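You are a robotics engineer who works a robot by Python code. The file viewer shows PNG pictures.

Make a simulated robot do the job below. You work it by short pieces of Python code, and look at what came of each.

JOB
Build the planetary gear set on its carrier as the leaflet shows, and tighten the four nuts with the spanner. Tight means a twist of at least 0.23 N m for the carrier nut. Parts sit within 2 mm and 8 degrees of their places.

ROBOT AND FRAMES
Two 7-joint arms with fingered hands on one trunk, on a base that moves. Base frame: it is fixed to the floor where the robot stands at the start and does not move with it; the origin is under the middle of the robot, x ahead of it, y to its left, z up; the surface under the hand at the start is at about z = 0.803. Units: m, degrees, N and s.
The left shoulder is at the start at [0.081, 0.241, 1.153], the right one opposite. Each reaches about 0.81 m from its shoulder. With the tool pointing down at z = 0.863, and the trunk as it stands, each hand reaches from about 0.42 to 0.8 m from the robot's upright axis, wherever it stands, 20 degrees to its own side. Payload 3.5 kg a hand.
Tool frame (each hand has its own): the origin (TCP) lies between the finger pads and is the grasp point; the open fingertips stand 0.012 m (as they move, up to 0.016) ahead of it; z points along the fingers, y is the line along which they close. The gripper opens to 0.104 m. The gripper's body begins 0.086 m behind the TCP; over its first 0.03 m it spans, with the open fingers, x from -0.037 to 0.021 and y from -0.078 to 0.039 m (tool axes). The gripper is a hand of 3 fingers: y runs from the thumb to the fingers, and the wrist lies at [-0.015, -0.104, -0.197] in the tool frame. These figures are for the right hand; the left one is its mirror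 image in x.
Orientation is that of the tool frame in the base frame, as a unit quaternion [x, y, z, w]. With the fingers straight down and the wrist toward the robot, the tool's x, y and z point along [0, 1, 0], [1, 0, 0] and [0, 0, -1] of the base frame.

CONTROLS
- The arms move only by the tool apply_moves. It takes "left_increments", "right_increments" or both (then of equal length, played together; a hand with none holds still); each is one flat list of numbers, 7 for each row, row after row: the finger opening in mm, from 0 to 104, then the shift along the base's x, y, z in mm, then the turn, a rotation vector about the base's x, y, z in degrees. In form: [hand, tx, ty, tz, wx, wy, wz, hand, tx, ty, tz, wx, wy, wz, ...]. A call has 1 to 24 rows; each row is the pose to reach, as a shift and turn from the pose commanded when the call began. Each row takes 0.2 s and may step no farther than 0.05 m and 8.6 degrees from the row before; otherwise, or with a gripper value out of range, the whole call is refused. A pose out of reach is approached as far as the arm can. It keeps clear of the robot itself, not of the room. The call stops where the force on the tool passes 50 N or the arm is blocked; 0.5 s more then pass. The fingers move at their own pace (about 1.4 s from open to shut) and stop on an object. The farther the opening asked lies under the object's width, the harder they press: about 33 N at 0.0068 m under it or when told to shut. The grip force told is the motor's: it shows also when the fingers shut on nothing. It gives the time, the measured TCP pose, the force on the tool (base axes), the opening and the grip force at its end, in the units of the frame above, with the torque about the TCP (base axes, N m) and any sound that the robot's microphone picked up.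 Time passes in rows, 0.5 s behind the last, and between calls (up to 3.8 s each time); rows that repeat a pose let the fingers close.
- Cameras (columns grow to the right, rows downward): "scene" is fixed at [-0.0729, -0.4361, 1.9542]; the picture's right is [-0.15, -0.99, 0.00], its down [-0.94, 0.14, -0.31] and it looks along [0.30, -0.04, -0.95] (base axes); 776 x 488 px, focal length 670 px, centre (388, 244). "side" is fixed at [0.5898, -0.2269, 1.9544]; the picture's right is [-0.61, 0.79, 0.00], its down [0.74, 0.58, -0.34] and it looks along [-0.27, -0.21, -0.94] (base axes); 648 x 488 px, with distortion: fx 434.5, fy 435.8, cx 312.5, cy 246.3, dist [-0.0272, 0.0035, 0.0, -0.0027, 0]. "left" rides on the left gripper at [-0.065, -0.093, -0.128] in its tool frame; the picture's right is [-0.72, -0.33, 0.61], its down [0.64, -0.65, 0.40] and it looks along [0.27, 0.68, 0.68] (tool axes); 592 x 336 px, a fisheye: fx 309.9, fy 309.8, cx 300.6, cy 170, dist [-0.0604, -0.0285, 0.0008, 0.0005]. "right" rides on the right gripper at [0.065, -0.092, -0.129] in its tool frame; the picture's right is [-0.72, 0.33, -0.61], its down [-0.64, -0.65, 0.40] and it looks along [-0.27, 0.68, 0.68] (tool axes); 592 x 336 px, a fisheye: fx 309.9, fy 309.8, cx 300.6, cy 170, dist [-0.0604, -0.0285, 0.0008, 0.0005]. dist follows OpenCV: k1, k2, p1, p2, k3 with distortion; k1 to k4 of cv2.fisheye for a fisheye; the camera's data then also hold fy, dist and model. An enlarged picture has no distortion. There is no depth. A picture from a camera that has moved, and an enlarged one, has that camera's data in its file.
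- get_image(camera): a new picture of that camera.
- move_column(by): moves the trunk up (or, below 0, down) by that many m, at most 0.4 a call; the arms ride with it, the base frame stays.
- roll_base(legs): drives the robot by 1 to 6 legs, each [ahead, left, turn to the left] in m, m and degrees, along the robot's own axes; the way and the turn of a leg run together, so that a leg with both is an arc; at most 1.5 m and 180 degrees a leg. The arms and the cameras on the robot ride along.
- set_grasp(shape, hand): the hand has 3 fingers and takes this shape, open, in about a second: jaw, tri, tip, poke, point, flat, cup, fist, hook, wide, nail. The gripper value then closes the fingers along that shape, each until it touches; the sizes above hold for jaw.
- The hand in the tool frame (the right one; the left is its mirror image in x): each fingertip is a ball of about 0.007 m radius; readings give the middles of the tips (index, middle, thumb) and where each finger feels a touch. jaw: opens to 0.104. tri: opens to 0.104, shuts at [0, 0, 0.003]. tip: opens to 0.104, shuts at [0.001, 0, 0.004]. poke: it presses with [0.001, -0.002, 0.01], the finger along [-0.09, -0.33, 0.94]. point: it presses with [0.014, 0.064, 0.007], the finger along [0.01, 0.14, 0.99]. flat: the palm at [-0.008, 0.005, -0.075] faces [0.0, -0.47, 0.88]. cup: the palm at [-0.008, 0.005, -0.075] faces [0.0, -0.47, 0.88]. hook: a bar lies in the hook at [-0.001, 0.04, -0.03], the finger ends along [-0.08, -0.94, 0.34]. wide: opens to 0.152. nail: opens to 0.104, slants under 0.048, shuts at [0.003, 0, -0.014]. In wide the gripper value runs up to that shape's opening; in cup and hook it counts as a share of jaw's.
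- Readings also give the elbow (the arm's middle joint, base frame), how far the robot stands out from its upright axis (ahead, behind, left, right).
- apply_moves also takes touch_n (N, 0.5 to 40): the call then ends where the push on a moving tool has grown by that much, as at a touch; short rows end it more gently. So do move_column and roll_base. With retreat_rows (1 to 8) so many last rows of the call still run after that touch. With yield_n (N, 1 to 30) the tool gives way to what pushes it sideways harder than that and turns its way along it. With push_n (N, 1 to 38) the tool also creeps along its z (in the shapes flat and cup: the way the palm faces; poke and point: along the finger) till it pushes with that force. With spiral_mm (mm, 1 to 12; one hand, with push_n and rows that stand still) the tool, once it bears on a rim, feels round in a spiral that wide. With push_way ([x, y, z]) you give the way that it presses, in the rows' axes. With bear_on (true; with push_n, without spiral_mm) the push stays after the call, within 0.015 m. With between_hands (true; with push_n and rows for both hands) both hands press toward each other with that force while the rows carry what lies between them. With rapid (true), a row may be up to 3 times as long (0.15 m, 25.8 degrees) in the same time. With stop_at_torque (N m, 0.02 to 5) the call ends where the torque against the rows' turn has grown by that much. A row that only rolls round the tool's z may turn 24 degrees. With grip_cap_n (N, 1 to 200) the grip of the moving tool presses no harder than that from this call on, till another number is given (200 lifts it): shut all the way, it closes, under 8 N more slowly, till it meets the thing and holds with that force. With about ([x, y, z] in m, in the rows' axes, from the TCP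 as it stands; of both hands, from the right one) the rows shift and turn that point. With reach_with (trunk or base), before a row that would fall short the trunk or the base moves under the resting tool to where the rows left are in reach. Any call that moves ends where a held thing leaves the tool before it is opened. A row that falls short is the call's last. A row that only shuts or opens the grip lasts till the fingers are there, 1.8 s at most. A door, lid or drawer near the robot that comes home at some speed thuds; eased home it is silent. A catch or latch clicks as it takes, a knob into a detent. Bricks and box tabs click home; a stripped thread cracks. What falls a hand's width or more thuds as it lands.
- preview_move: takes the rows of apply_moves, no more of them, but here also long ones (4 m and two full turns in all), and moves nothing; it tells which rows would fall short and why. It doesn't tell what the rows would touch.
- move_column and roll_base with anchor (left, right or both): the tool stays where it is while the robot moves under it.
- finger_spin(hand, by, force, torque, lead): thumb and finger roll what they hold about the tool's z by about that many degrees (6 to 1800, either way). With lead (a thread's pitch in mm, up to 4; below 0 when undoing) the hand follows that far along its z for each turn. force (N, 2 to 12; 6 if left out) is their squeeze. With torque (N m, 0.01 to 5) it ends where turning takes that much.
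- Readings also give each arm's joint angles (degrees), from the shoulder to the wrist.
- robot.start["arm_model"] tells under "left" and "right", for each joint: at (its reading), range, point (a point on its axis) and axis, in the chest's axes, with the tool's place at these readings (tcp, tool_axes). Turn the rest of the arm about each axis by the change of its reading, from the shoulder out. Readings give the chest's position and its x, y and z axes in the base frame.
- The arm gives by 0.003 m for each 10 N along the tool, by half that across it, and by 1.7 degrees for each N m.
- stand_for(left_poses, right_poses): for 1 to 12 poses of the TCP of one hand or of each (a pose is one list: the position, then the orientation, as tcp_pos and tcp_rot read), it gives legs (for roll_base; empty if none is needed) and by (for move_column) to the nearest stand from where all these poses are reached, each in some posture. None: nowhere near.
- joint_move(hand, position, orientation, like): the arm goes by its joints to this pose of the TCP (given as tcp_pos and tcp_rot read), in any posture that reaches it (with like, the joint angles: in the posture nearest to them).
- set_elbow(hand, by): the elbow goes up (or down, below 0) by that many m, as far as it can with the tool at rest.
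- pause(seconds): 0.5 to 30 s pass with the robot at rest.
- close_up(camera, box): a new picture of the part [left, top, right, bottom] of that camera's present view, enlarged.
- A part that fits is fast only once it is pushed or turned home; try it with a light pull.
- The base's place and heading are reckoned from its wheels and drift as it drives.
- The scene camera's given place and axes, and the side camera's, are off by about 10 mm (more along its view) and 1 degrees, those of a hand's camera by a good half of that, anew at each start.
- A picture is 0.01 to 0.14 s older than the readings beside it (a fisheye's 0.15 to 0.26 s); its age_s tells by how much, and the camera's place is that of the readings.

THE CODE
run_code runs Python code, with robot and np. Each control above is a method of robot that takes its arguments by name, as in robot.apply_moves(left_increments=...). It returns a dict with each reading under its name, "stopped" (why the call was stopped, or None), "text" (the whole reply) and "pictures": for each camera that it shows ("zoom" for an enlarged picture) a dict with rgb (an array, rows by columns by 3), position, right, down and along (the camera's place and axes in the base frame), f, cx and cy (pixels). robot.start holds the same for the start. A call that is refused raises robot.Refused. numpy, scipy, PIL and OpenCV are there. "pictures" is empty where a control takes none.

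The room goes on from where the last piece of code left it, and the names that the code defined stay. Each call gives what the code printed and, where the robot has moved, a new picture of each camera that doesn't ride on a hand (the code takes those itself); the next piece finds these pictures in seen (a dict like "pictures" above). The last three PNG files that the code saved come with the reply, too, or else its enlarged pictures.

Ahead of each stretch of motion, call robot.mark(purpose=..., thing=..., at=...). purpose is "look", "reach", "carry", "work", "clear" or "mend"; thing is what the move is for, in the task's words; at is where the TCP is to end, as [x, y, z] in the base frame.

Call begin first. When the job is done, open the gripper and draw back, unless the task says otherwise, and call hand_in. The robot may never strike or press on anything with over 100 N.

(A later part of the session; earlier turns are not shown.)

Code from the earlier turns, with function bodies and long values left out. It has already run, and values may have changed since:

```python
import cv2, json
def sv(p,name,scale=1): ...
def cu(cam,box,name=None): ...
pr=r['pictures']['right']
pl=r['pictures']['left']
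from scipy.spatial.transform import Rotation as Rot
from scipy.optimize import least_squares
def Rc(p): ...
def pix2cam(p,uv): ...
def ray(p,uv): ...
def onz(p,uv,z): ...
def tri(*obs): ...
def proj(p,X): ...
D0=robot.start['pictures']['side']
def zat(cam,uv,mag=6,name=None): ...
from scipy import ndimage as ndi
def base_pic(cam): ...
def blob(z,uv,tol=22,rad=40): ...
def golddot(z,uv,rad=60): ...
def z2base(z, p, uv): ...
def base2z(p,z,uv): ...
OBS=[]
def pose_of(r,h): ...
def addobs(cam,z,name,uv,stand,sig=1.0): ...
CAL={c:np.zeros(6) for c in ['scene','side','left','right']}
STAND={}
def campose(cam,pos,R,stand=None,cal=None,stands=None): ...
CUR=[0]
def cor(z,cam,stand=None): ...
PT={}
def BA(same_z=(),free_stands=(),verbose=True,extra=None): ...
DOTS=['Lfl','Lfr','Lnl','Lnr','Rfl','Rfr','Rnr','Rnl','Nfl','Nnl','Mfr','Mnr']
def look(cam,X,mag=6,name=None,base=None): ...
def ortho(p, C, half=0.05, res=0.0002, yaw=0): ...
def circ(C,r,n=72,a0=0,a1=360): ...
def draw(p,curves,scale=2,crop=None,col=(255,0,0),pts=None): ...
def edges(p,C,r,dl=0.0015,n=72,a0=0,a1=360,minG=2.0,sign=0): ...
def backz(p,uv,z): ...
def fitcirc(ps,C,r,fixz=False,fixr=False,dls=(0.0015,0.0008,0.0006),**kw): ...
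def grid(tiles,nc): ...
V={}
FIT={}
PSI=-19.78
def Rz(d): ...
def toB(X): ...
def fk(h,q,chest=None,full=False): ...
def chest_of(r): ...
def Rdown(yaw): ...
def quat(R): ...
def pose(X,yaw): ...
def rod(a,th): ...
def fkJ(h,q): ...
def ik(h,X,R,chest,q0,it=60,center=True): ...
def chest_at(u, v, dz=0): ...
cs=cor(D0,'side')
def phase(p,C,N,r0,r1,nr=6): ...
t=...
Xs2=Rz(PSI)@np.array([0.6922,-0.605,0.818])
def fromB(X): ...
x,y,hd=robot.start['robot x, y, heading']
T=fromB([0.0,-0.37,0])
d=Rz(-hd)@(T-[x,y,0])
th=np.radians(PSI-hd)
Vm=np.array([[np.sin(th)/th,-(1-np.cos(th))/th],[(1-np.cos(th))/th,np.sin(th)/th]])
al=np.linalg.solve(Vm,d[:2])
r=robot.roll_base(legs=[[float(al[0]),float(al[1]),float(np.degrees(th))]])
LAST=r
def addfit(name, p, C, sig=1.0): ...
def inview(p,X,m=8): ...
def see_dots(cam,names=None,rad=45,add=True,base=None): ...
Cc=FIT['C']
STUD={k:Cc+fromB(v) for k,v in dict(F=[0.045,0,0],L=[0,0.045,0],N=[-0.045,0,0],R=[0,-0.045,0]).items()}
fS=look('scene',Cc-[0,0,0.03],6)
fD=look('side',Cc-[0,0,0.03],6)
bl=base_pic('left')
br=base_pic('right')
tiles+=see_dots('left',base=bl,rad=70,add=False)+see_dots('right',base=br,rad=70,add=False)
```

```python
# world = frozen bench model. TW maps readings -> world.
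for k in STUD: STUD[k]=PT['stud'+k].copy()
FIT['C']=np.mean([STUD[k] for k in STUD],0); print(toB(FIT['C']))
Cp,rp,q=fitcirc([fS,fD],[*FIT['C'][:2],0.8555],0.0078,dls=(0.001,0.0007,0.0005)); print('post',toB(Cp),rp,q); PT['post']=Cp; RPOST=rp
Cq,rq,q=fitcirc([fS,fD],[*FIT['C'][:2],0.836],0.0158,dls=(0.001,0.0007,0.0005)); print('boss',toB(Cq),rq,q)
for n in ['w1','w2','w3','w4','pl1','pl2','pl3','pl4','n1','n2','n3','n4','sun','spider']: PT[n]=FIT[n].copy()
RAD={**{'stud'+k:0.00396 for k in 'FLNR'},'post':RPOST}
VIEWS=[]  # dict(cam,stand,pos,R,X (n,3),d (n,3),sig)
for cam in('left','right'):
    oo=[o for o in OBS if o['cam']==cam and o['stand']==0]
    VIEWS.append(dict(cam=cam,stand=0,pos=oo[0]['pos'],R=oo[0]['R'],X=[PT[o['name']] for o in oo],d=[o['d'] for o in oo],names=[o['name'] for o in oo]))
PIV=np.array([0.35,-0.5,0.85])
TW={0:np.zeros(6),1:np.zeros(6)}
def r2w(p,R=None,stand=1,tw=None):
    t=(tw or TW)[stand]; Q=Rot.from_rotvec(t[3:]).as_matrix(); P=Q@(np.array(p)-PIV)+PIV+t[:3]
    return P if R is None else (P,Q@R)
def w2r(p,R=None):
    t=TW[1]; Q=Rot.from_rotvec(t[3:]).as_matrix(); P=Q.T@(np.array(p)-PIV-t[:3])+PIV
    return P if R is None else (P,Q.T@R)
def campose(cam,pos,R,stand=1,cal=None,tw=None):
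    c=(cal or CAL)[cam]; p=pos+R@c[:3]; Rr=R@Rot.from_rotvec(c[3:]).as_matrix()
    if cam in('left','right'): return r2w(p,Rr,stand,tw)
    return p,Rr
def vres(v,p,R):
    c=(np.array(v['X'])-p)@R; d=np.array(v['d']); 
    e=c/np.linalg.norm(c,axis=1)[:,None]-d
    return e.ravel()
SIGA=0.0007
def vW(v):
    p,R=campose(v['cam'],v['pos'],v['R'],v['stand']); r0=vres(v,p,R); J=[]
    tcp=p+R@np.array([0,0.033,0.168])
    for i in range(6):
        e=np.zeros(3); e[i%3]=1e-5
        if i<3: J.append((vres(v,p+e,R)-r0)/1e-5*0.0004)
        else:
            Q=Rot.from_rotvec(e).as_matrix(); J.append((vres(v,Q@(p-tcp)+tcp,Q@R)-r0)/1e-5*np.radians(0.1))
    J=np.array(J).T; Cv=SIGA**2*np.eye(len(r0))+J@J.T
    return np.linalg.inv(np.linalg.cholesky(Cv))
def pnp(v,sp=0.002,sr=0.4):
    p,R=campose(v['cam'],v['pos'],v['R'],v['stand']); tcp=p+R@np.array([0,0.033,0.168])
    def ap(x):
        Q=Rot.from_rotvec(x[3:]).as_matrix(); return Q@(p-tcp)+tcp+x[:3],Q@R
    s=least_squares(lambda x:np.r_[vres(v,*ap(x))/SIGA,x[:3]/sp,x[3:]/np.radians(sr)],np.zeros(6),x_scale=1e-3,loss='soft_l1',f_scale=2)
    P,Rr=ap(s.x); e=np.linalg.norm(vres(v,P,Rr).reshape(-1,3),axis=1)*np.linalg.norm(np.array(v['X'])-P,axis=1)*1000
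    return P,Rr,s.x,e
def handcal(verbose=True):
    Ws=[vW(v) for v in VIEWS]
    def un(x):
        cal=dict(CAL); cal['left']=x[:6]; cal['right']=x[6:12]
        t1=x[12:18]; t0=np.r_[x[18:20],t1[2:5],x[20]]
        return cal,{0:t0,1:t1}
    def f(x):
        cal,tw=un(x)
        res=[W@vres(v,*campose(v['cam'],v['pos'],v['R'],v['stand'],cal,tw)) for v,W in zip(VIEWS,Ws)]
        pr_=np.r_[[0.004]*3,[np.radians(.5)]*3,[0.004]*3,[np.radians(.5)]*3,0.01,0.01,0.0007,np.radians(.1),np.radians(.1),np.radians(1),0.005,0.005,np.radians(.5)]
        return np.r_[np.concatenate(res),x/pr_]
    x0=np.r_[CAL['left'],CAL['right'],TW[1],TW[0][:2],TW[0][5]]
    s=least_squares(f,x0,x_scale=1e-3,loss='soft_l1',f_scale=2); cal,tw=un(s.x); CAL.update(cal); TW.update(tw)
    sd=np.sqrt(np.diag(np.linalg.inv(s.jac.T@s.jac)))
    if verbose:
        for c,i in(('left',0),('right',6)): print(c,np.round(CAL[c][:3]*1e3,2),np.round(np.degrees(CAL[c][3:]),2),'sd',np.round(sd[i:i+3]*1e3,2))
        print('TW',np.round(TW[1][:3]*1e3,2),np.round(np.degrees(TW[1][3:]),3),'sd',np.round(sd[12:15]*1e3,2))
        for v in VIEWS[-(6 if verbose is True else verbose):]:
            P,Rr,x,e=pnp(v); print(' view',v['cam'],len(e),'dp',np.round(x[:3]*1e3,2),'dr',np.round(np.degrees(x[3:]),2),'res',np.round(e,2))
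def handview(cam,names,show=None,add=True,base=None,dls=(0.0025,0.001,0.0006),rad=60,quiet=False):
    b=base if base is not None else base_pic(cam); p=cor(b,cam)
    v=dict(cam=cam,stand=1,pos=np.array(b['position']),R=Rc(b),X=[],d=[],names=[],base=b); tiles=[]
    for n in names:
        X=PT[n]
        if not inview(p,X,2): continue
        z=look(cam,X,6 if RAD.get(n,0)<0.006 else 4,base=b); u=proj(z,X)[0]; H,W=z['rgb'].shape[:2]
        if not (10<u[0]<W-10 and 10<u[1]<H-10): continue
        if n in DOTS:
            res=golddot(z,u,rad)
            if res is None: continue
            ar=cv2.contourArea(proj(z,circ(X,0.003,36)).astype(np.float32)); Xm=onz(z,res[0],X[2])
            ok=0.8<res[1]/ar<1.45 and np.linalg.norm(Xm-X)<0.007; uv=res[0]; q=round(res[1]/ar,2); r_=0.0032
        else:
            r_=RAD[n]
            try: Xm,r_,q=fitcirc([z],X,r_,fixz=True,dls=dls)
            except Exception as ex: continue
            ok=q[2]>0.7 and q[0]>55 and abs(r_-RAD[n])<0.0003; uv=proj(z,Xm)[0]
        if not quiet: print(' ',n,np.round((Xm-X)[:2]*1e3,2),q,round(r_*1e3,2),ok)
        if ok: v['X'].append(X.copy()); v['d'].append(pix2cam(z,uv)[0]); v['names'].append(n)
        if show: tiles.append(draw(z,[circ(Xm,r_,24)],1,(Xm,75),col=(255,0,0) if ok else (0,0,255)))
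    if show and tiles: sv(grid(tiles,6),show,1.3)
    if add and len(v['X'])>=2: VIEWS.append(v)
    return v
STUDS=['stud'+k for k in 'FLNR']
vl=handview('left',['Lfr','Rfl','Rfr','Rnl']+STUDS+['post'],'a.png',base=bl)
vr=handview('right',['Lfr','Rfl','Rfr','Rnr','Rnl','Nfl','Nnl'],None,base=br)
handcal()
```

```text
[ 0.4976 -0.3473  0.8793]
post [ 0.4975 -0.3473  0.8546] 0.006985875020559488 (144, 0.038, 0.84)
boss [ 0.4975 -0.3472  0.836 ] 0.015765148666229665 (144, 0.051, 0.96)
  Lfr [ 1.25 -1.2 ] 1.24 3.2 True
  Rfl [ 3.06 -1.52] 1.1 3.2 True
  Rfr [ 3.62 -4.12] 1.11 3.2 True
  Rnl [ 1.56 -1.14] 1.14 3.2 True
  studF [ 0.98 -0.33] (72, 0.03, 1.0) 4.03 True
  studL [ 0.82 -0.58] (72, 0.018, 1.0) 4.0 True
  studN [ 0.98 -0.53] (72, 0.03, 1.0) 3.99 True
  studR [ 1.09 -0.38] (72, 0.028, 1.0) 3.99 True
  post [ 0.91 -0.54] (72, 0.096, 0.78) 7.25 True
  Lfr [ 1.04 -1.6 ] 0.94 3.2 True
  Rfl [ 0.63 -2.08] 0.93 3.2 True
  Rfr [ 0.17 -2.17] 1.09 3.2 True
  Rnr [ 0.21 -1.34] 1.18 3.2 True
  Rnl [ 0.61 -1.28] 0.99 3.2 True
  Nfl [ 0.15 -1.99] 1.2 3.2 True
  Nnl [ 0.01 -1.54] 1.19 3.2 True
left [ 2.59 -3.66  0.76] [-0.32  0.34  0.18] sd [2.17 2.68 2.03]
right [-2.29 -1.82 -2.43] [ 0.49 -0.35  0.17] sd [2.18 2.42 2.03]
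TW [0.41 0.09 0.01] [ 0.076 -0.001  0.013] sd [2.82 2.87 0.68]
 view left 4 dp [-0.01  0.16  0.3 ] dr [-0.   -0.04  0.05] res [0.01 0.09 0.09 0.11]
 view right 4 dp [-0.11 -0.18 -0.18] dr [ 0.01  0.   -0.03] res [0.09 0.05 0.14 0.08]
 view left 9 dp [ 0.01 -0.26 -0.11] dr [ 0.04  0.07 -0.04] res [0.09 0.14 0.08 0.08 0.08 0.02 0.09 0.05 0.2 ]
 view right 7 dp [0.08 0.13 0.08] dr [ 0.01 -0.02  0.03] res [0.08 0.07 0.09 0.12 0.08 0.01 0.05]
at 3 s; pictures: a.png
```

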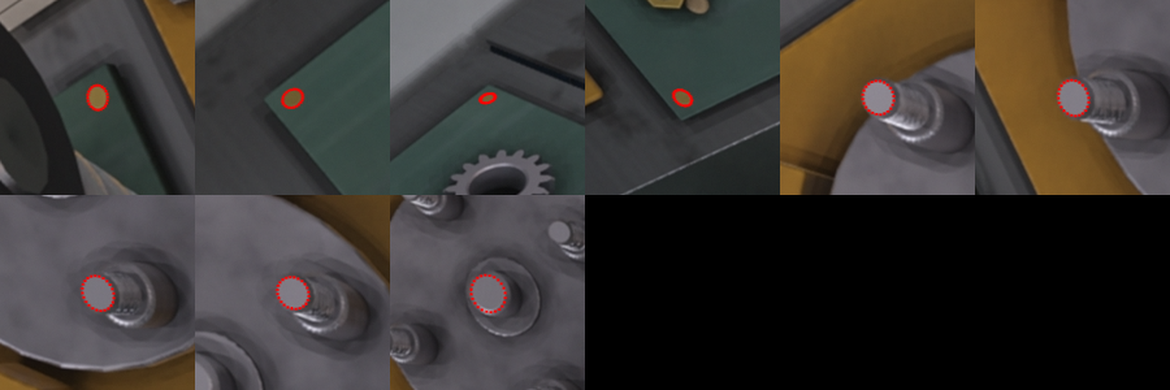

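```python
from scipy.spatial.transform import Slerp
def cur(h,r=None):
    r=r or LAST
    return np.array(r[h+'_tcp_pos'],float),Rot.from_quat(r[h+'_tcp_rot']).as_matrix()
def curw(h,r=None): return r2w(*cur(h,r))
def RB(yaw): return Rdown(PSI+yaw)
def yawof(R): return (np.degrees(np.arctan2(R[1,1],R[0,1]))-PSI+180)%360-180
GRIP={'left':104.,'right':104.}
def plan(h,wps,vmax=0.045,wmax=8.0,blend=0.04,start=None,ease=True,gstep=14):
    """wps: (world pos, world R or yaw or None, opening mm or None[, blend]); gives rows from the present pose"""
    p0,R0_=start if start is not None else cur(h)
    P=[p0];Rs=[R0_];G=[GRIP[h]];Bl=[0]
    for w in wps:
        X,Rw,g=w[:3]
        if Rw is None: p=w2r(X);R=Rs[-1]
        else: p,R=w2r(X,RB(Rw) if np.isscalar(Rw) else Rw)
        P.append(p);Rs.append(R);G.append(G[-1] if g is None else g);Bl.append(w[3] if len(w)>3 else blend)
    P=np.array(P); n=len(P)
    rv=[np.zeros(3)]+[np.degrees(Rot.from_matrix(R@R0_.T).as_rotvec()) for R in Rs[1:]]
    Sx=np.c_[np.array(G),(P-p0)*1000,np.array(rv)]
    dense=[Sx[0]]
    for i in range(1,n):
        if i<n-1:
            la=np.linalg.norm(P[i]-P[i-1])+1e-9; lb=np.linalg.norm(P[i+1]-P[i])+1e-9
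            a=Sx[i]+(Sx[i-1]-Sx[i])*min(Bl[i]/la,0.5); b=Sx[i]+(Sx[i+1]-Sx[i])*min(Bl[i]/lb,0.5)
            s0=dense[-1]
            dense+=[s0+(a-s0)*t for t in np.linspace(0,1,20)[1:]]
            dense+=[(1-t)**2*a+2*t*(1-t)*Sx[i]+t*t*b for t in np.linspace(0,1,20)[1:]]
        else:
            s0=dense[-1]; dense+=[s0+(Sx[i]-s0)*t for t in np.linspace(0,1,20)[1:]]
    D=np.array(dense); dd=np.diff(D,axis=0)
    c=np.maximum(np.linalg.norm(dd[:,1:4],axis=1)/(vmax*1000),np.linalg.norm(dd[:,4:],axis=1)/wmax)+1e-9
    s=np.r_[0,np.cumsum(c)]; L=s[-1]
    N=max(1,int(np.ceil(L)))
    while True:
        w=np.ones(N)
        if ease and N>=2:
            k=np.arange(N); w=np.minimum(1,np.minimum((k+1)*0.45,(N-k)*0.3))
        if L/w.sum()*w.max()<=1.0: break
        N+=1
    t=np.cumsum(w)/w.sum()*L
    return np.stack([np.interp(t,s,D[:,k]) for k in range(7)],1)
def pad(rows,N): return np.vstack([rows]+[rows[-1:]]*(N-len(rows)))
def fl(rows): return [float(round(x,3)) for x in np.array(rows).ravel()]
LOG=[]
def brief(r,hs):
    for h in hs:
        p,R=curw(h,r); tilt=np.degrees(Rot.from_matrix(R@RB(yawof(R)).T).as_rotvec())
        print(f"{h} t={r['clock']} B={np.round(toB(p)*1e3,1)} yaw={yawof(R):.1f} tilt={np.round(toB(tilt)[:2],1)} F={np.round(toB(r[h+'_wrist_force']),1)} T={np.round(toB(r[h+'_ft_torque']),2)} open={r[h+'_opening']*1e3:.1f} gf={r[h+'_finger_force']} q={r[h+'_joint angles']}")
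    known=('clock','left_','right_','trunk','robot x','stands out','chest')
    for l in r['text'].split('\n'):
        if not l.startswith(known) or 'touch' in l: print('  >',l)
    if r['stopped']: print('  STOPPED',r['stopped'])
def go(left=None,right=None,quiet=False,**kw):
    global LAST
    rows={k:np.array(v,float).reshape(-1,7) for k,v in(('left',left),('right',right)) if v is not None}
    N=max(len(v) for v in rows.values())
    r=robot.apply_moves(**{k+'_increments':fl(pad(v,N)) for k,v in rows.items()},**kw)
    for k,v in rows.items(): GRIP[k]=v[-1,0]
    LAST=r; LOG.append({k:v for k,v in r.items() if k!='pictures'})
    if not quiet: brief(r,rows)
    return r
def prev(left=None,right=None):
    rows={k:np.array(v,float).reshape(-1,7) for k,v in(('left',left),('right',right)) if v is not None}
    N=max(len(v) for v in rows.values())
    print(N,'rows:',robot.preview_move(**{k+'_increments':fl(pad(v,N)) for k,v in rows.items()})['text'])
def mark(purpose,thing,X): robot.mark(purpose=purpose,thing=thing,at=[float(round(v,4)) for v in w2r(X)])
def at(X,z): return np.array([X[0],X[1],z])
def shape(h,s):
    global LAST
    r=robot.set_grasp(shape=s,hand=h); LAST=r; GRIP[h]=min(104.,r[h+'_opening']*1000); brief(r,[h]); print(r[h+'_fingertips']); return r
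brief(LAST,['left','right'])
rows=plan('left',[(at(FIT['w4'],0.93),-85,60),(at(FIT['w4'],0.865),-85,48)])
print(rows); prev(left=rows)
```

```text
left t=2.6 B=[ 473.9 -410.7 1242.3] yaw=1.0 tilt=[0.1 0. ] F=[-0.2  0.5  0. ] T=[ 0.03 -0.01  0.01] open=103.5 gf=0.1 q=[124.4, -3.9, -60.7, 76.3, 68.9, -115.2, 72.2]
right t=2.6 B=[ 387.8 -798.  1084.8] yaw=1.0 tilt=[ 0.  -0.1] F=[ 0.6 -0.5 -0.5] T=[-0.03 -0.   -0.02] open=103.6 gf=0.1 q=[2.5, 73.2, 50.5, 125.6, 83.0, -100.9, 22.4]
[[ 102.1828    1.0809    9.8248  -12.9125   -0.0026   -0.0023   -3.5512]
 [  98.5485    3.2426   29.4745  -38.7376   -0.0077   -0.0069  -10.6536]
 [  94.5104    5.6445   51.3075  -67.4321   -0.0134   -0.012   -18.5452]
 [  90.4723    8.0464   73.1405  -96.1266   -0.0191   -0.0172  -26.4368]
 [  86.4342   10.4483   94.9735 -124.8211   -0.0247   -0.0223  -34.3284]
 [  82.3961   12.8502  116.8065 -153.5156   -0.0304   -0.0274  -42.22  ]
 [  78.358    15.2521  138.6394 -182.2101   -0.0361   -0.0325  -50.1115]
 [  74.3199   17.6541  160.4724 -210.9046   -0.0418   -0.0376  -58.0031]
 [  70.2817   20.056   182.3054 -239.5991   -0.0475   -0.0428  -65.8947]
 [  66.2436   22.4579  204.1384 -268.2936   -0.0532   -0.0479  -73.7863]
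 [  61.6824   24.8546  225.9206 -299.807    -0.0589   -0.053   -81.6609]
 [  55.355    26.135   237.5348 -337.7184   -0.0619   -0.0557  -85.8697]
 [  50.4585   26.1705  237.8277 -364.3433   -0.062    -0.0558  -85.988 ]
 [  48.       26.1702  237.81   -377.6603   -0.062    -0.0558  -85.988 ]]
14 rows: every row is in reach
left fingertips at the last pose, as now bent (base frame): [[0.313, -0.363, 0.861], [0.329, -0.369, 0.86], [0.348, -0.252, 0.862]]
at 3 s; pictures: scene, side
```

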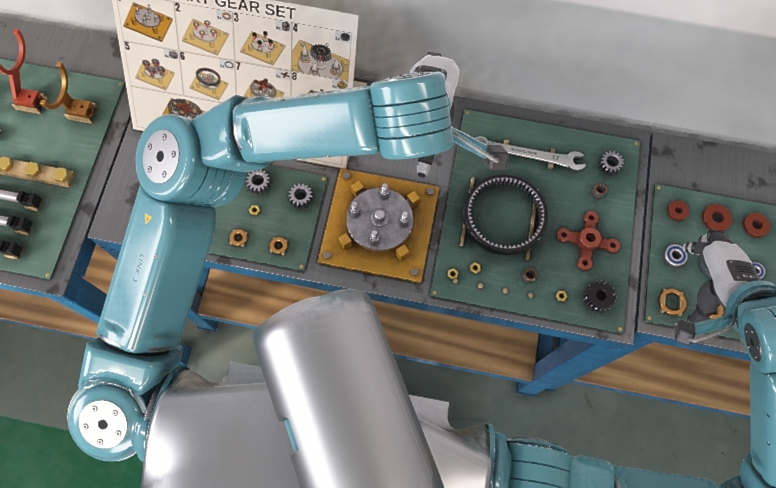

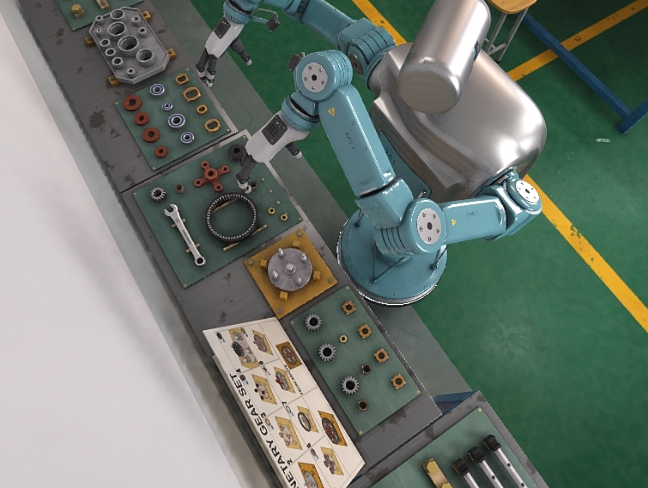

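```python
mark('reach','washer',at(FIT['w4'],0.81))
shape('left','tip')
rows=plan('left',[(at(FIT['w4'],0.93),-85,58),(at(FIT['w4'],0.85),-85,44)])
r=go(left=rows); print(r['left_fingertips'],r['chest position'],r['left_elbow'])
bl=base_pic('left'); sv(bl,'a.png',2)
```

```text
left t=3.5 B=[ 474.  -410.5 1242.3] yaw=1.0 tilt=[0.1 0. ] F=[ 0.5 -0.9 -0.6] T=[ 0.01 -0.01  0.01] open=97.9 gf=0.0 q=[124.4, -3.9, -60.7, 76.3, 68.9, -115.2, 72.2]
[[0.0004, 0.0579, 0.0026], [0.009, -0.003, -0.0451], [-0.0001, -0.0587, 0.002]]
left t=7.3 B=[ 420.2 -176.7  846.9] yaw=-84.9 tilt=[-0.1  0.2] F=[ 0.3 -0.1  0.8] T=[0.02 0.03 0.04] open=44.1 gf=0.1 q=[67.6, 59.4, -71.6, 113.6, 95.3, -57.6, -41.4]
  > left joints allow a turn about the tool's z of: [160.0, -170.0]
[[-0.0005, 0.0294, 0.0037], [0.0086, -0.0043, -0.047], [-0.0007, -0.0303, 0.0028]] [-0.0619, -0.3625, 1.1564] [0.2602, 0.0392, 1.0651]
at 7 s; pictures: scene, side, a.png
```

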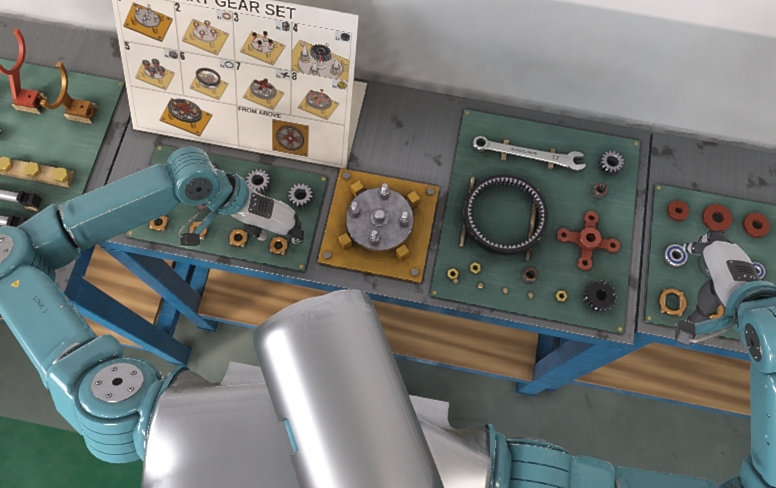

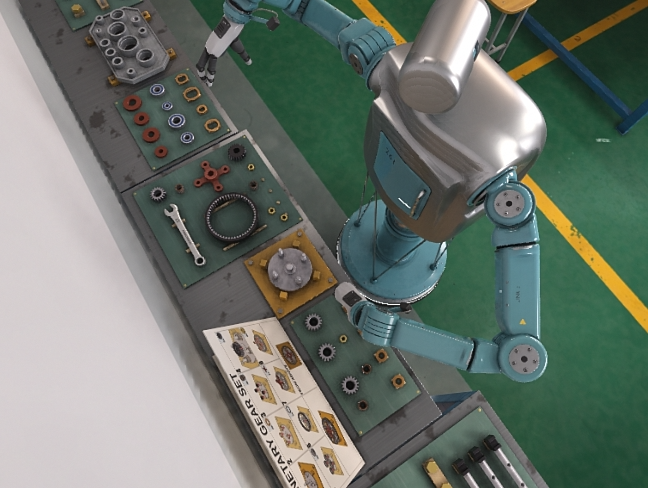

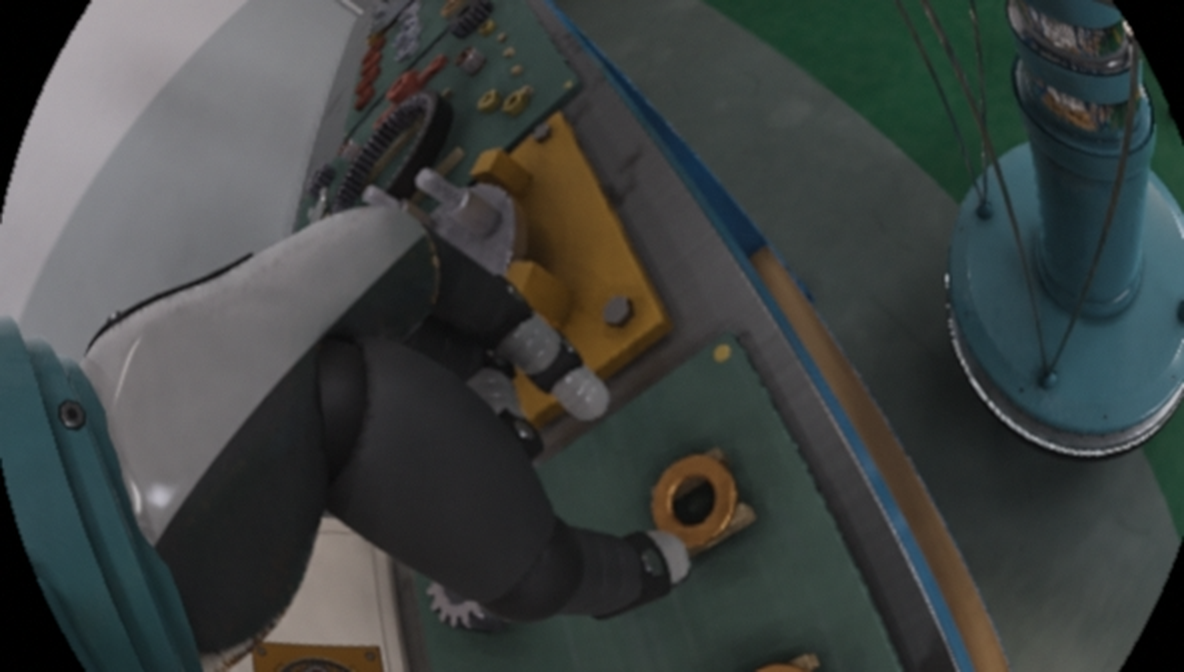

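```python
v=handview('left',['Lnr','Rnl','studN','studR','studL'],'a.png',base=bl,dls=(0.004,0.002,0.001,0.0006),rad=110)
z=look('left',at(FIT['w4'],0.83),3.5,base=bl)
def tipsw(h,r=None):
    r=r or LAST; p,R=curw(h,r); return np.array(r[h+'_fingertips'])@R.T+p
def sph(p,X,r=0.007):
    d=X-p['position']; d/=np.linalg.norm(d); a=np.cross(d,[0,0,1.]); a/=np.linalg.norm(a); b=np.cross(d,a)
    t=np.linspace(0,2*np.pi,30,endpoint=False); return X+r*(np.cos(t)[:,None]*a+np.sin(t)[:,None]*b)
handcal()
z=cor(z['raw'],'left')
tp=tipsw('left')
sv(draw(z,[circ(at(FIT['w4'],0.815),0.015,36),sph(z,tp[0]),sph(z,tp[2])],1.6),'b.png')
zs=look('scene',at(FIT['w4'],0.83))
sv(draw(zs,[circ(at(FIT['w4'],0.815),0.015,36),sph(zs,tp[0]),sph(zs,tp[2])],1.6),'c.png')
```

```text
Lnr [-1.6   9.24] 1.19 3.2 False
  Rnl [ 0.57 15.11] 1.13 3.2 False
  studN [ 0.59 -2.68] (70, 0.184, 0.53) 4.89 False
  studR [-0.31 -0.19] (65, 0.233, 0.46) 4.24 False
  studL [-0.85  0.07] (53, 0.168, 0.6) 3.62 False
left [ 2.59 -3.66  0.76] [-0.32  0.34  0.18] sd [2.17 2.68 2.03]
right [-2.29 -1.82 -2.43] [ 0.49 -0.35  0.17] sd [2.18 2.42 2.03]
TW [0.41 0.09 0.01] [ 0.076 -0.001  0.013] sd [2.82 2.87 0.68]
 view left 4 dp [-0.01  0.16  0.3 ] dr [-0.   -0.04  0.05] res [0.01 0.09 0.09 0.11]
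 view right 4 dp [-0.11 -0.18 -0.17] dr [ 0.01  0.   -0.03] res [0.09 0.05 0.14 0.08]
 view left 9 dp [ 0.01 -0.26 -0.11] dr [ 0.04  0.07 -0.04] res [0.09 0.14 0.08 0.08 0.08 0.02 0.09 0.05 0.2 ]
 view right 7 dp [0.08 0.13 0.08] dr [ 0.01 -0.02  0.03] res [0.08 0.07 0.09 0.12 0.08 0.01 0.05]
at 7 s; pictures: a.png, b.png, c.png
```

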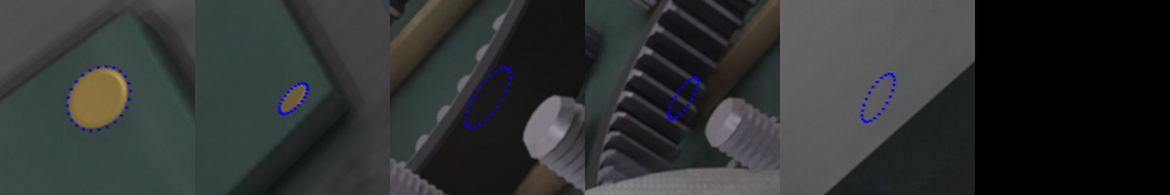

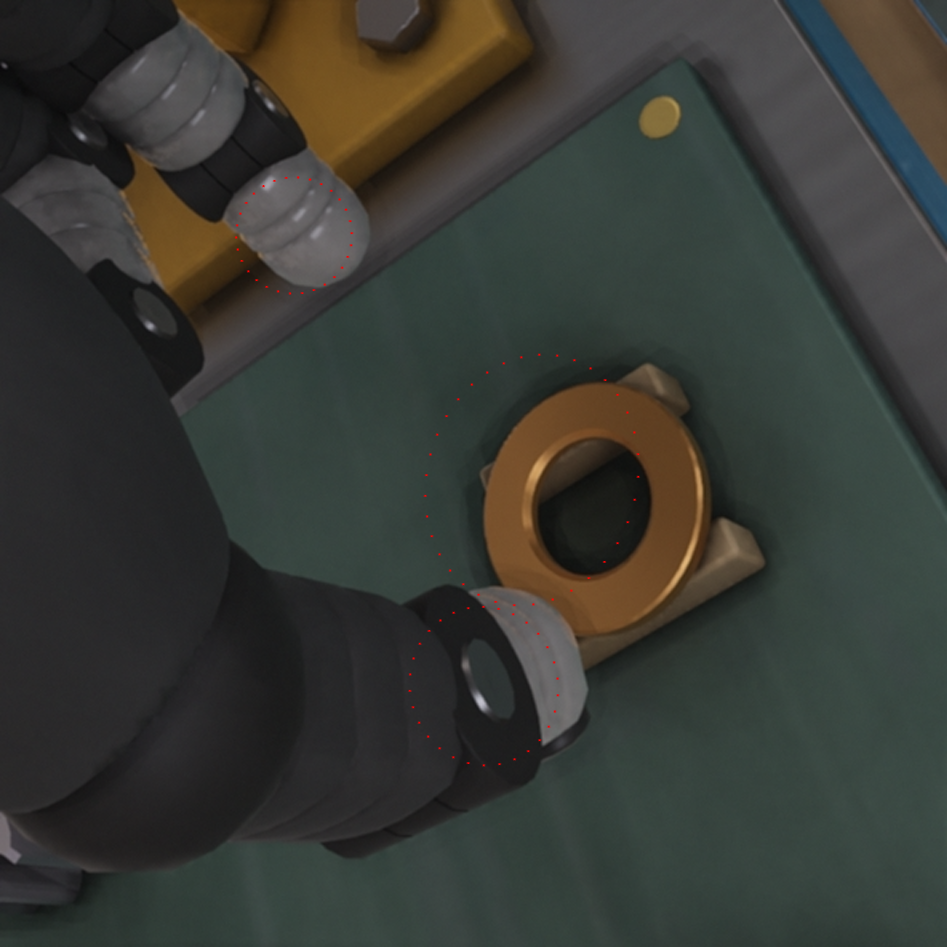

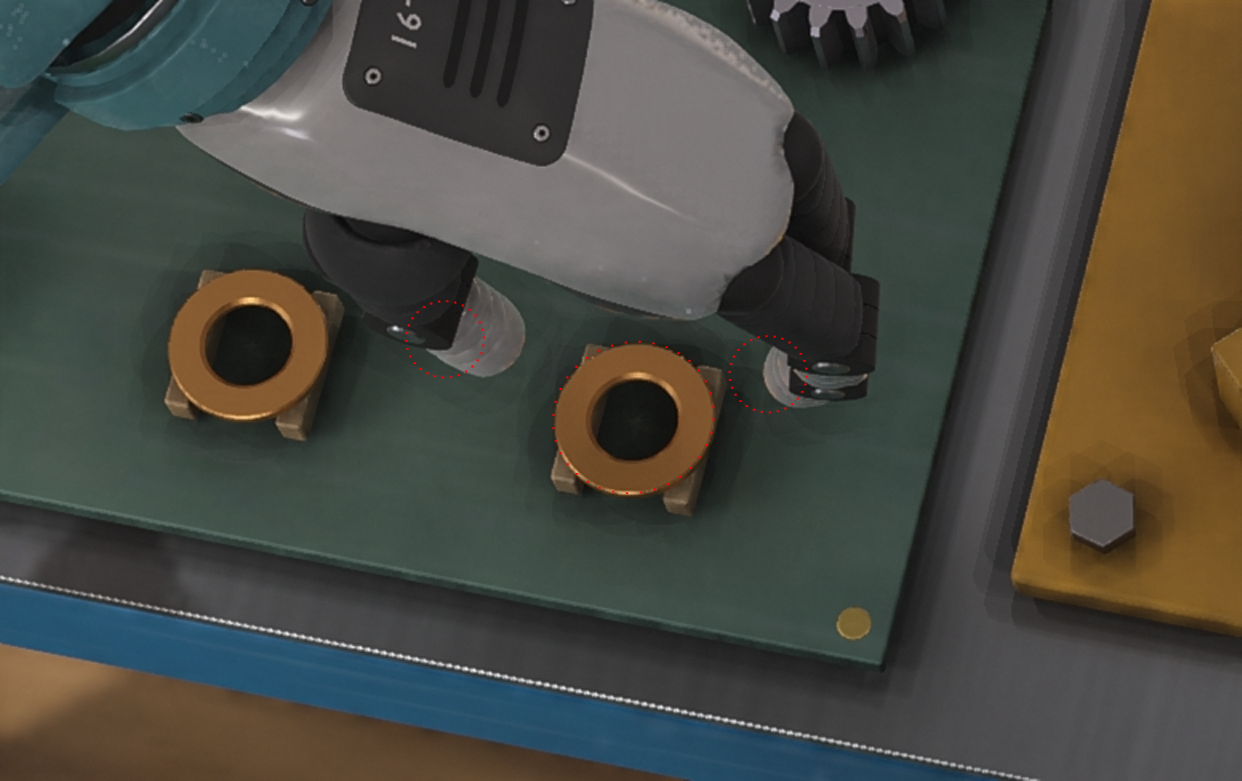

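```python
def manual_view(cam,b,obs):
    v=dict(cam=cam,stand=1,pos=np.array(b['position']),R=Rc(b),X=[],d=[],names=[],base=b)
    for n,X,z,uv in obs: v['X'].append(np.array(X)); v['d'].append(pix2cam(z,uv)[0]); v['names'].append(n)
    return v
obs=[]
for n in['Lnr','Rnl']:
    zz=look('left',PT[n],6,base=bl); obs.append((n,PT[n],zz,golddot(zz,proj(zz,PT[n])[0],110)[0]))
obs.append(('w4',at(FIT['w4'],0.8148),z,np.array([592,505])/1.6))
v=manual_view('left',bl,obs); P,Rr,x,e=pnp(v,0.02,0.3); print(x[:3]*1e3,np.degrees(x[3:]),e)
def withpose(z,P,Rr):
    q=dict(z); q['position']=P; q['right'],q['down'],q['along']=Rr.T; return q
tiles=[];obs=obs[:2]
for n,X,r_ in [('studN',PT['studN'],0.00396),('studR',PT['studR'],0.00396),('w4',at(FIT['w4'],0.8148),0.015)]:
    zz=withpose(look('left',X,6 if n[0]=='s' else 4,base=bl),P,Rr)
    Xm,rr,q=fitcirc([zz],X,r_,fixz=True,fixr=True,dls=(0.003,0.002,0.001,0.0006)); print(n,(Xm-X)*1e3,rr,q)
    tiles.append(draw(zz,[circ(Xm,rr,36)],2,(Xm,220))); obs.append((n,X,zz,proj(zz,Xm)[0]))
sv(np.hstack(tiles),'a.png')
v=manual_view('left',bl,obs); P,Rr,x,e=pnp(v,0.02,0.5); print(toB(x[:3])*1e3,np.degrees(x[3:]),e)
```

```text
[ 1.8529 -5.7764  5.6302] [ 0.1352 -0.1844 -0.0872] [0.437  0.1508 0.2246]
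studN [-0.1257 -1.5161  0.    ] 0.003960171200660694 (70, 0.075, 0.83)
studR [-0.0995 -1.4445  0.    ] 0.003960159265780978 (71, 0.081, 0.73)
w4 [ 0.1897 -0.2762 -0.    ] 0.014999892882248273 (72, 0.052, 0.86)
[ 3.7178 -4.8118  4.9094] [ 0.0782 -0.003  -0.0487] [0.1611 0.0992 0.0929 0.062  0.1142]
at 7 s; pictures: a.png
```

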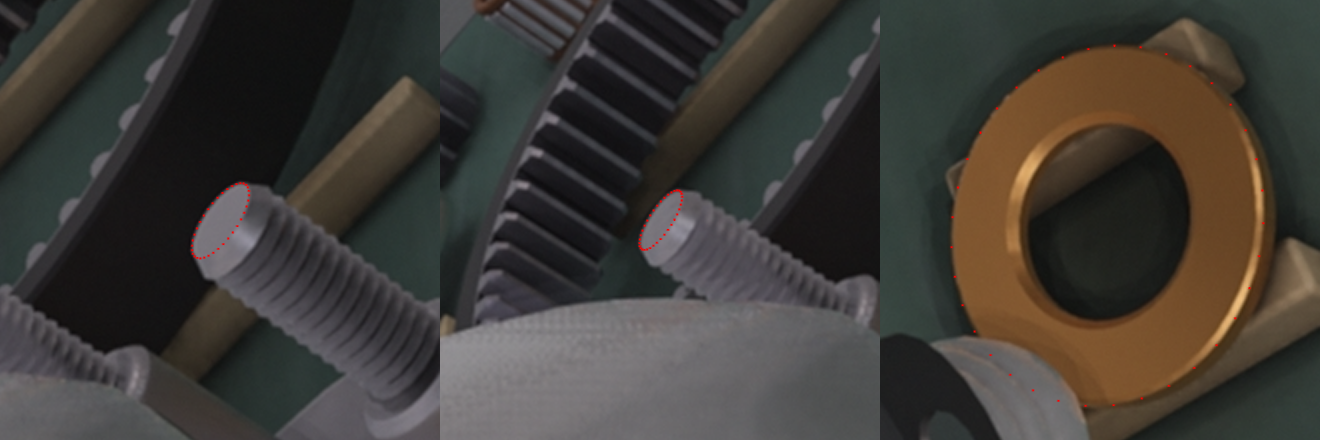

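```python
for h in('left','right'):
  for rr_ in (robot.start,LAST):
    P_,R_=fk(h,rr_[h+'_joint angles'],chest_of(rr_)); p,R=cur(h,rr_)
    U,_,Vt=np.linalg.svd(R_@R.T)
    print(h,'FK-reading',toB(P_-p)*1e3,np.degrees(Rot.from_matrix(U@Vt).as_rotvec()))
# nominal mount check
p,R=cur('left'); print(R.T@(bl['position']-p), R.T@Rc(bl))
p,R=cur('left',robot.start); print(R.T@(pl['position']-p))
p,R=cur('right',robot.start); print(R.T@(pr['position']-p))
# raw PnP offsets of all views against uncorrected readings
VIEWS.append(v)
for vv in VIEWS:
    P,Rr,x,e=pnp(vv,0.02,1.0); print(vv['cam'],vv['stand'],'true-raw (bench mm)',toB(P-vv['pos'])*1e3,'rot',toB(np.degrees(Rot.from_matrix(Rr@vv['R'].T).as_rotvec())),'cam at',toB(P))
# fingertips in the left camera's own frame
zt=look('left',tp[0],6,base=bl); sv(draw(zt,[sph(zt,tp[0])],1.5),'a.png')
zt2=look('left',tp[2],6,base=bl); sv(draw(zt2,[sph(zt2,tp[2])],1.5),'b.png')
```

```text
left FK-reading [-1.6475  1.9763  1.4601] [ 0.0653 -0.1223  0.1897]
left FK-reading [-0.0311 -0.8198  1.0454] [-0.0733 -0.0047 -0.0632]
right FK-reading [-0.4583  0.3025  0.2057] [-0.0091 -0.0482 -0.1044]
right FK-reading [ 0.1422 -0.7752  0.8467] [0.0142 0.0189 0.0944]
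[-0.0638 -0.0918 -0.1295] [[-0.7183  0.642   0.2682]
 [-0.3255 -0.6507  0.686 ]
 [ 0.615   0.4055  0.6763]]
[-0.065  -0.0923 -0.1282]
[ 0.0634 -0.0924 -0.1282]
left 0 true-raw (bench mm) [ 4.1893 -3.4848 -0.0763] rot [-0.1136  0.397  -0.0399] cam at [0.4007 0.0094 1.3701]
right 0 true-raw (bench mm) [-0.9339  1.9001  0.8679] rot [0.6357 0.0319 0.2829] cam at [ 0.3945 -0.2582  1.2154]
left 1 true-raw (bench mm) [ 3.038  -4.6911 -0.6881] rot [ 0.0908  0.6107 -0.0881] cam at [ 0.3866 -0.482   1.3704]
right 1 true-raw (bench mm) [-0.7194  3.2379  0.6707] rot [ 0.5994 -0.1594  0.3705] cam at [ 0.293  -0.7324  1.2156]
left 1 true-raw (bench mm) [ 0.386  -7.2935  4.8729] rot [ 0.65    0.0867 -0.1025] cam at [ 0.349  -0.0981  0.981 ]
at 7 s; pictures: a.png, b.png
```

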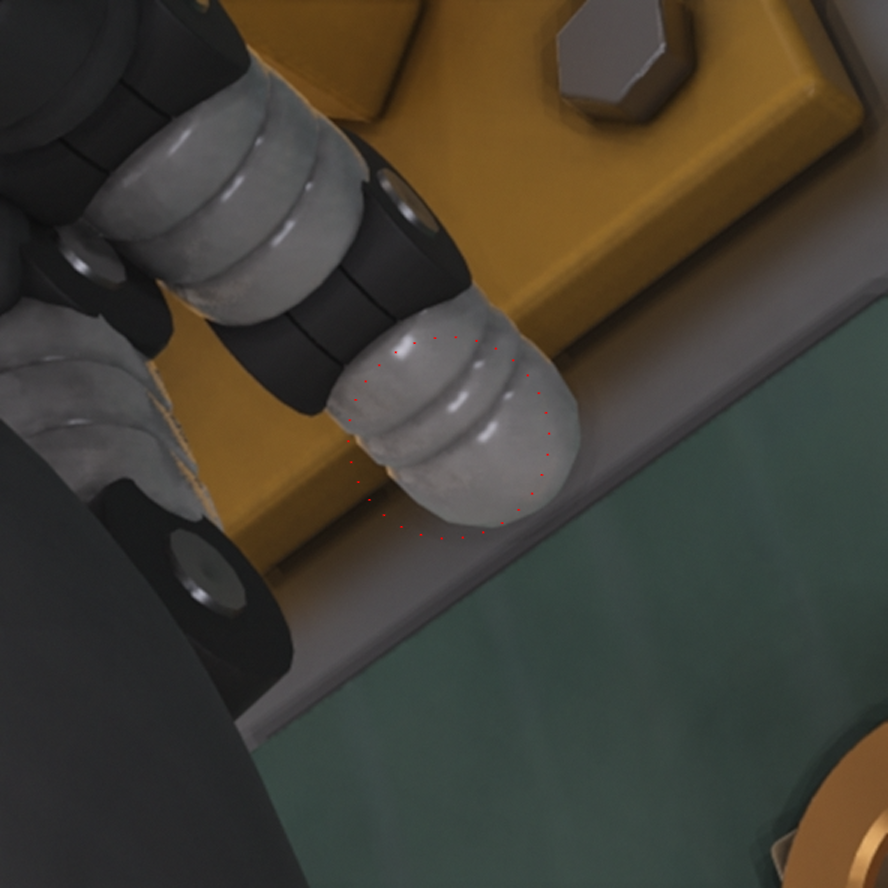

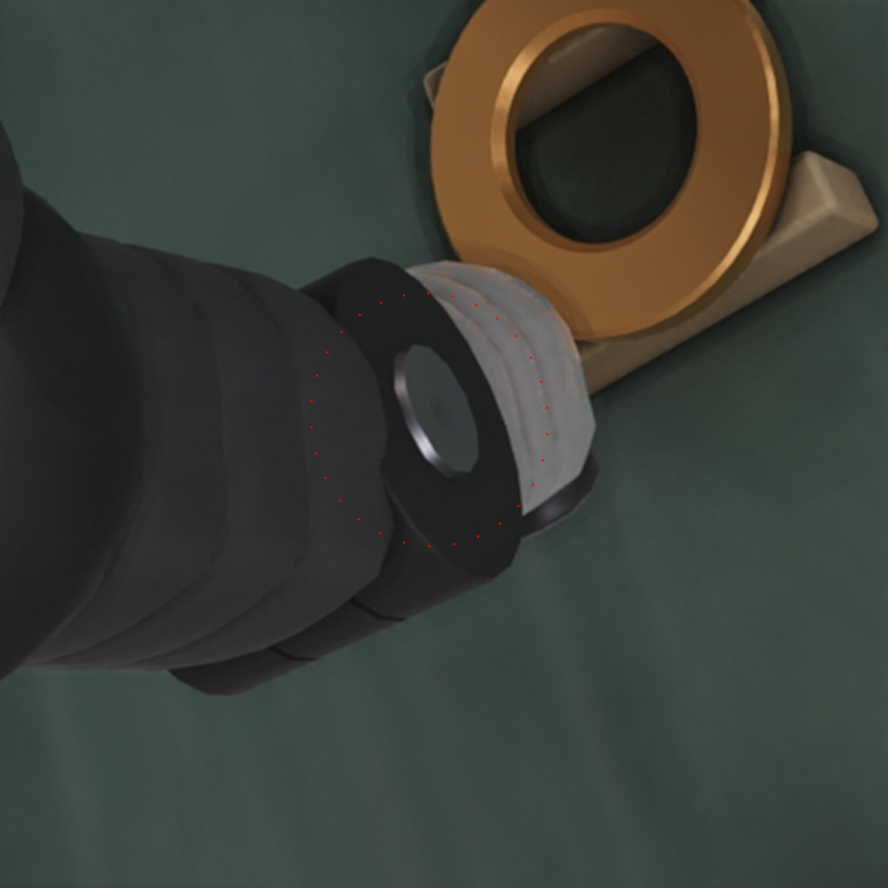

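```python
Pc,Rcam,x,e=pnp(v,0.02,0.5)
zt_=withpose(zt,Pc,Rcam); zt2_=withpose(zt2,Pc,Rcam)
zs2=look('scene',at(FIT['w4'],0.845)); 
Xi,ei=tri((zt_,np.array([482,428])/1.5),(zs,np.array([803,367])/1.6)); Xt,et=tri((zt2_,np.array([470,390])/1.5),(zs,np.array([484,335])/1.6))
print(toB(Xi),ei,toB(Xt),et,np.linalg.norm(Xi-Xt)); print('reading',toB(tp[0]),toB(tp[2]))
print('diff',toB(Xi-tp[0])*1e3,toB(Xt-tp[2])*1e3)
d=(Xi-tp[0]+Xt-tp[2])/2
sv(np.hstack([draw(zs2,[sph(zs2,tp[0]+d),sph(zs2,tp[2]+d)],3,(tp[i]+d,250)) for i in(2,0)]),'a.png')
sv(np.hstack([draw(zt2_,[sph(zt2_,tp[2]+d)],1,(tp[2]+d,250)),draw(zt_,[sph(zt_,tp[0]+d)],1,(tp[0]+d,250))]),'b.png')
zd=look('side',tp[0]+d); sv(draw(zd,[sph(zd,tp[0]+d),sph(zd,tp[2]+d)],3,(tp[0]+d,300)),'c.png')
```

```text
[ 0.4246 -0.2124  0.8448] [np.float64(0.00035097375363029524), np.float64(0.0003490818769447966)] [ 0.4193 -0.1535  0.8442] [np.float64(0.0004467497130675383), np.float64(0.0004449667724570783)] 0.05913310405318123
reading [ 0.4223 -0.2061  0.8432] [ 0.4168 -0.1466  0.844 ]
diff [ 2.3584 -6.2888  1.5808] [ 2.5026 -6.8493  0.1485]
at 7 s; pictures: a.png, b.png, c.png
```

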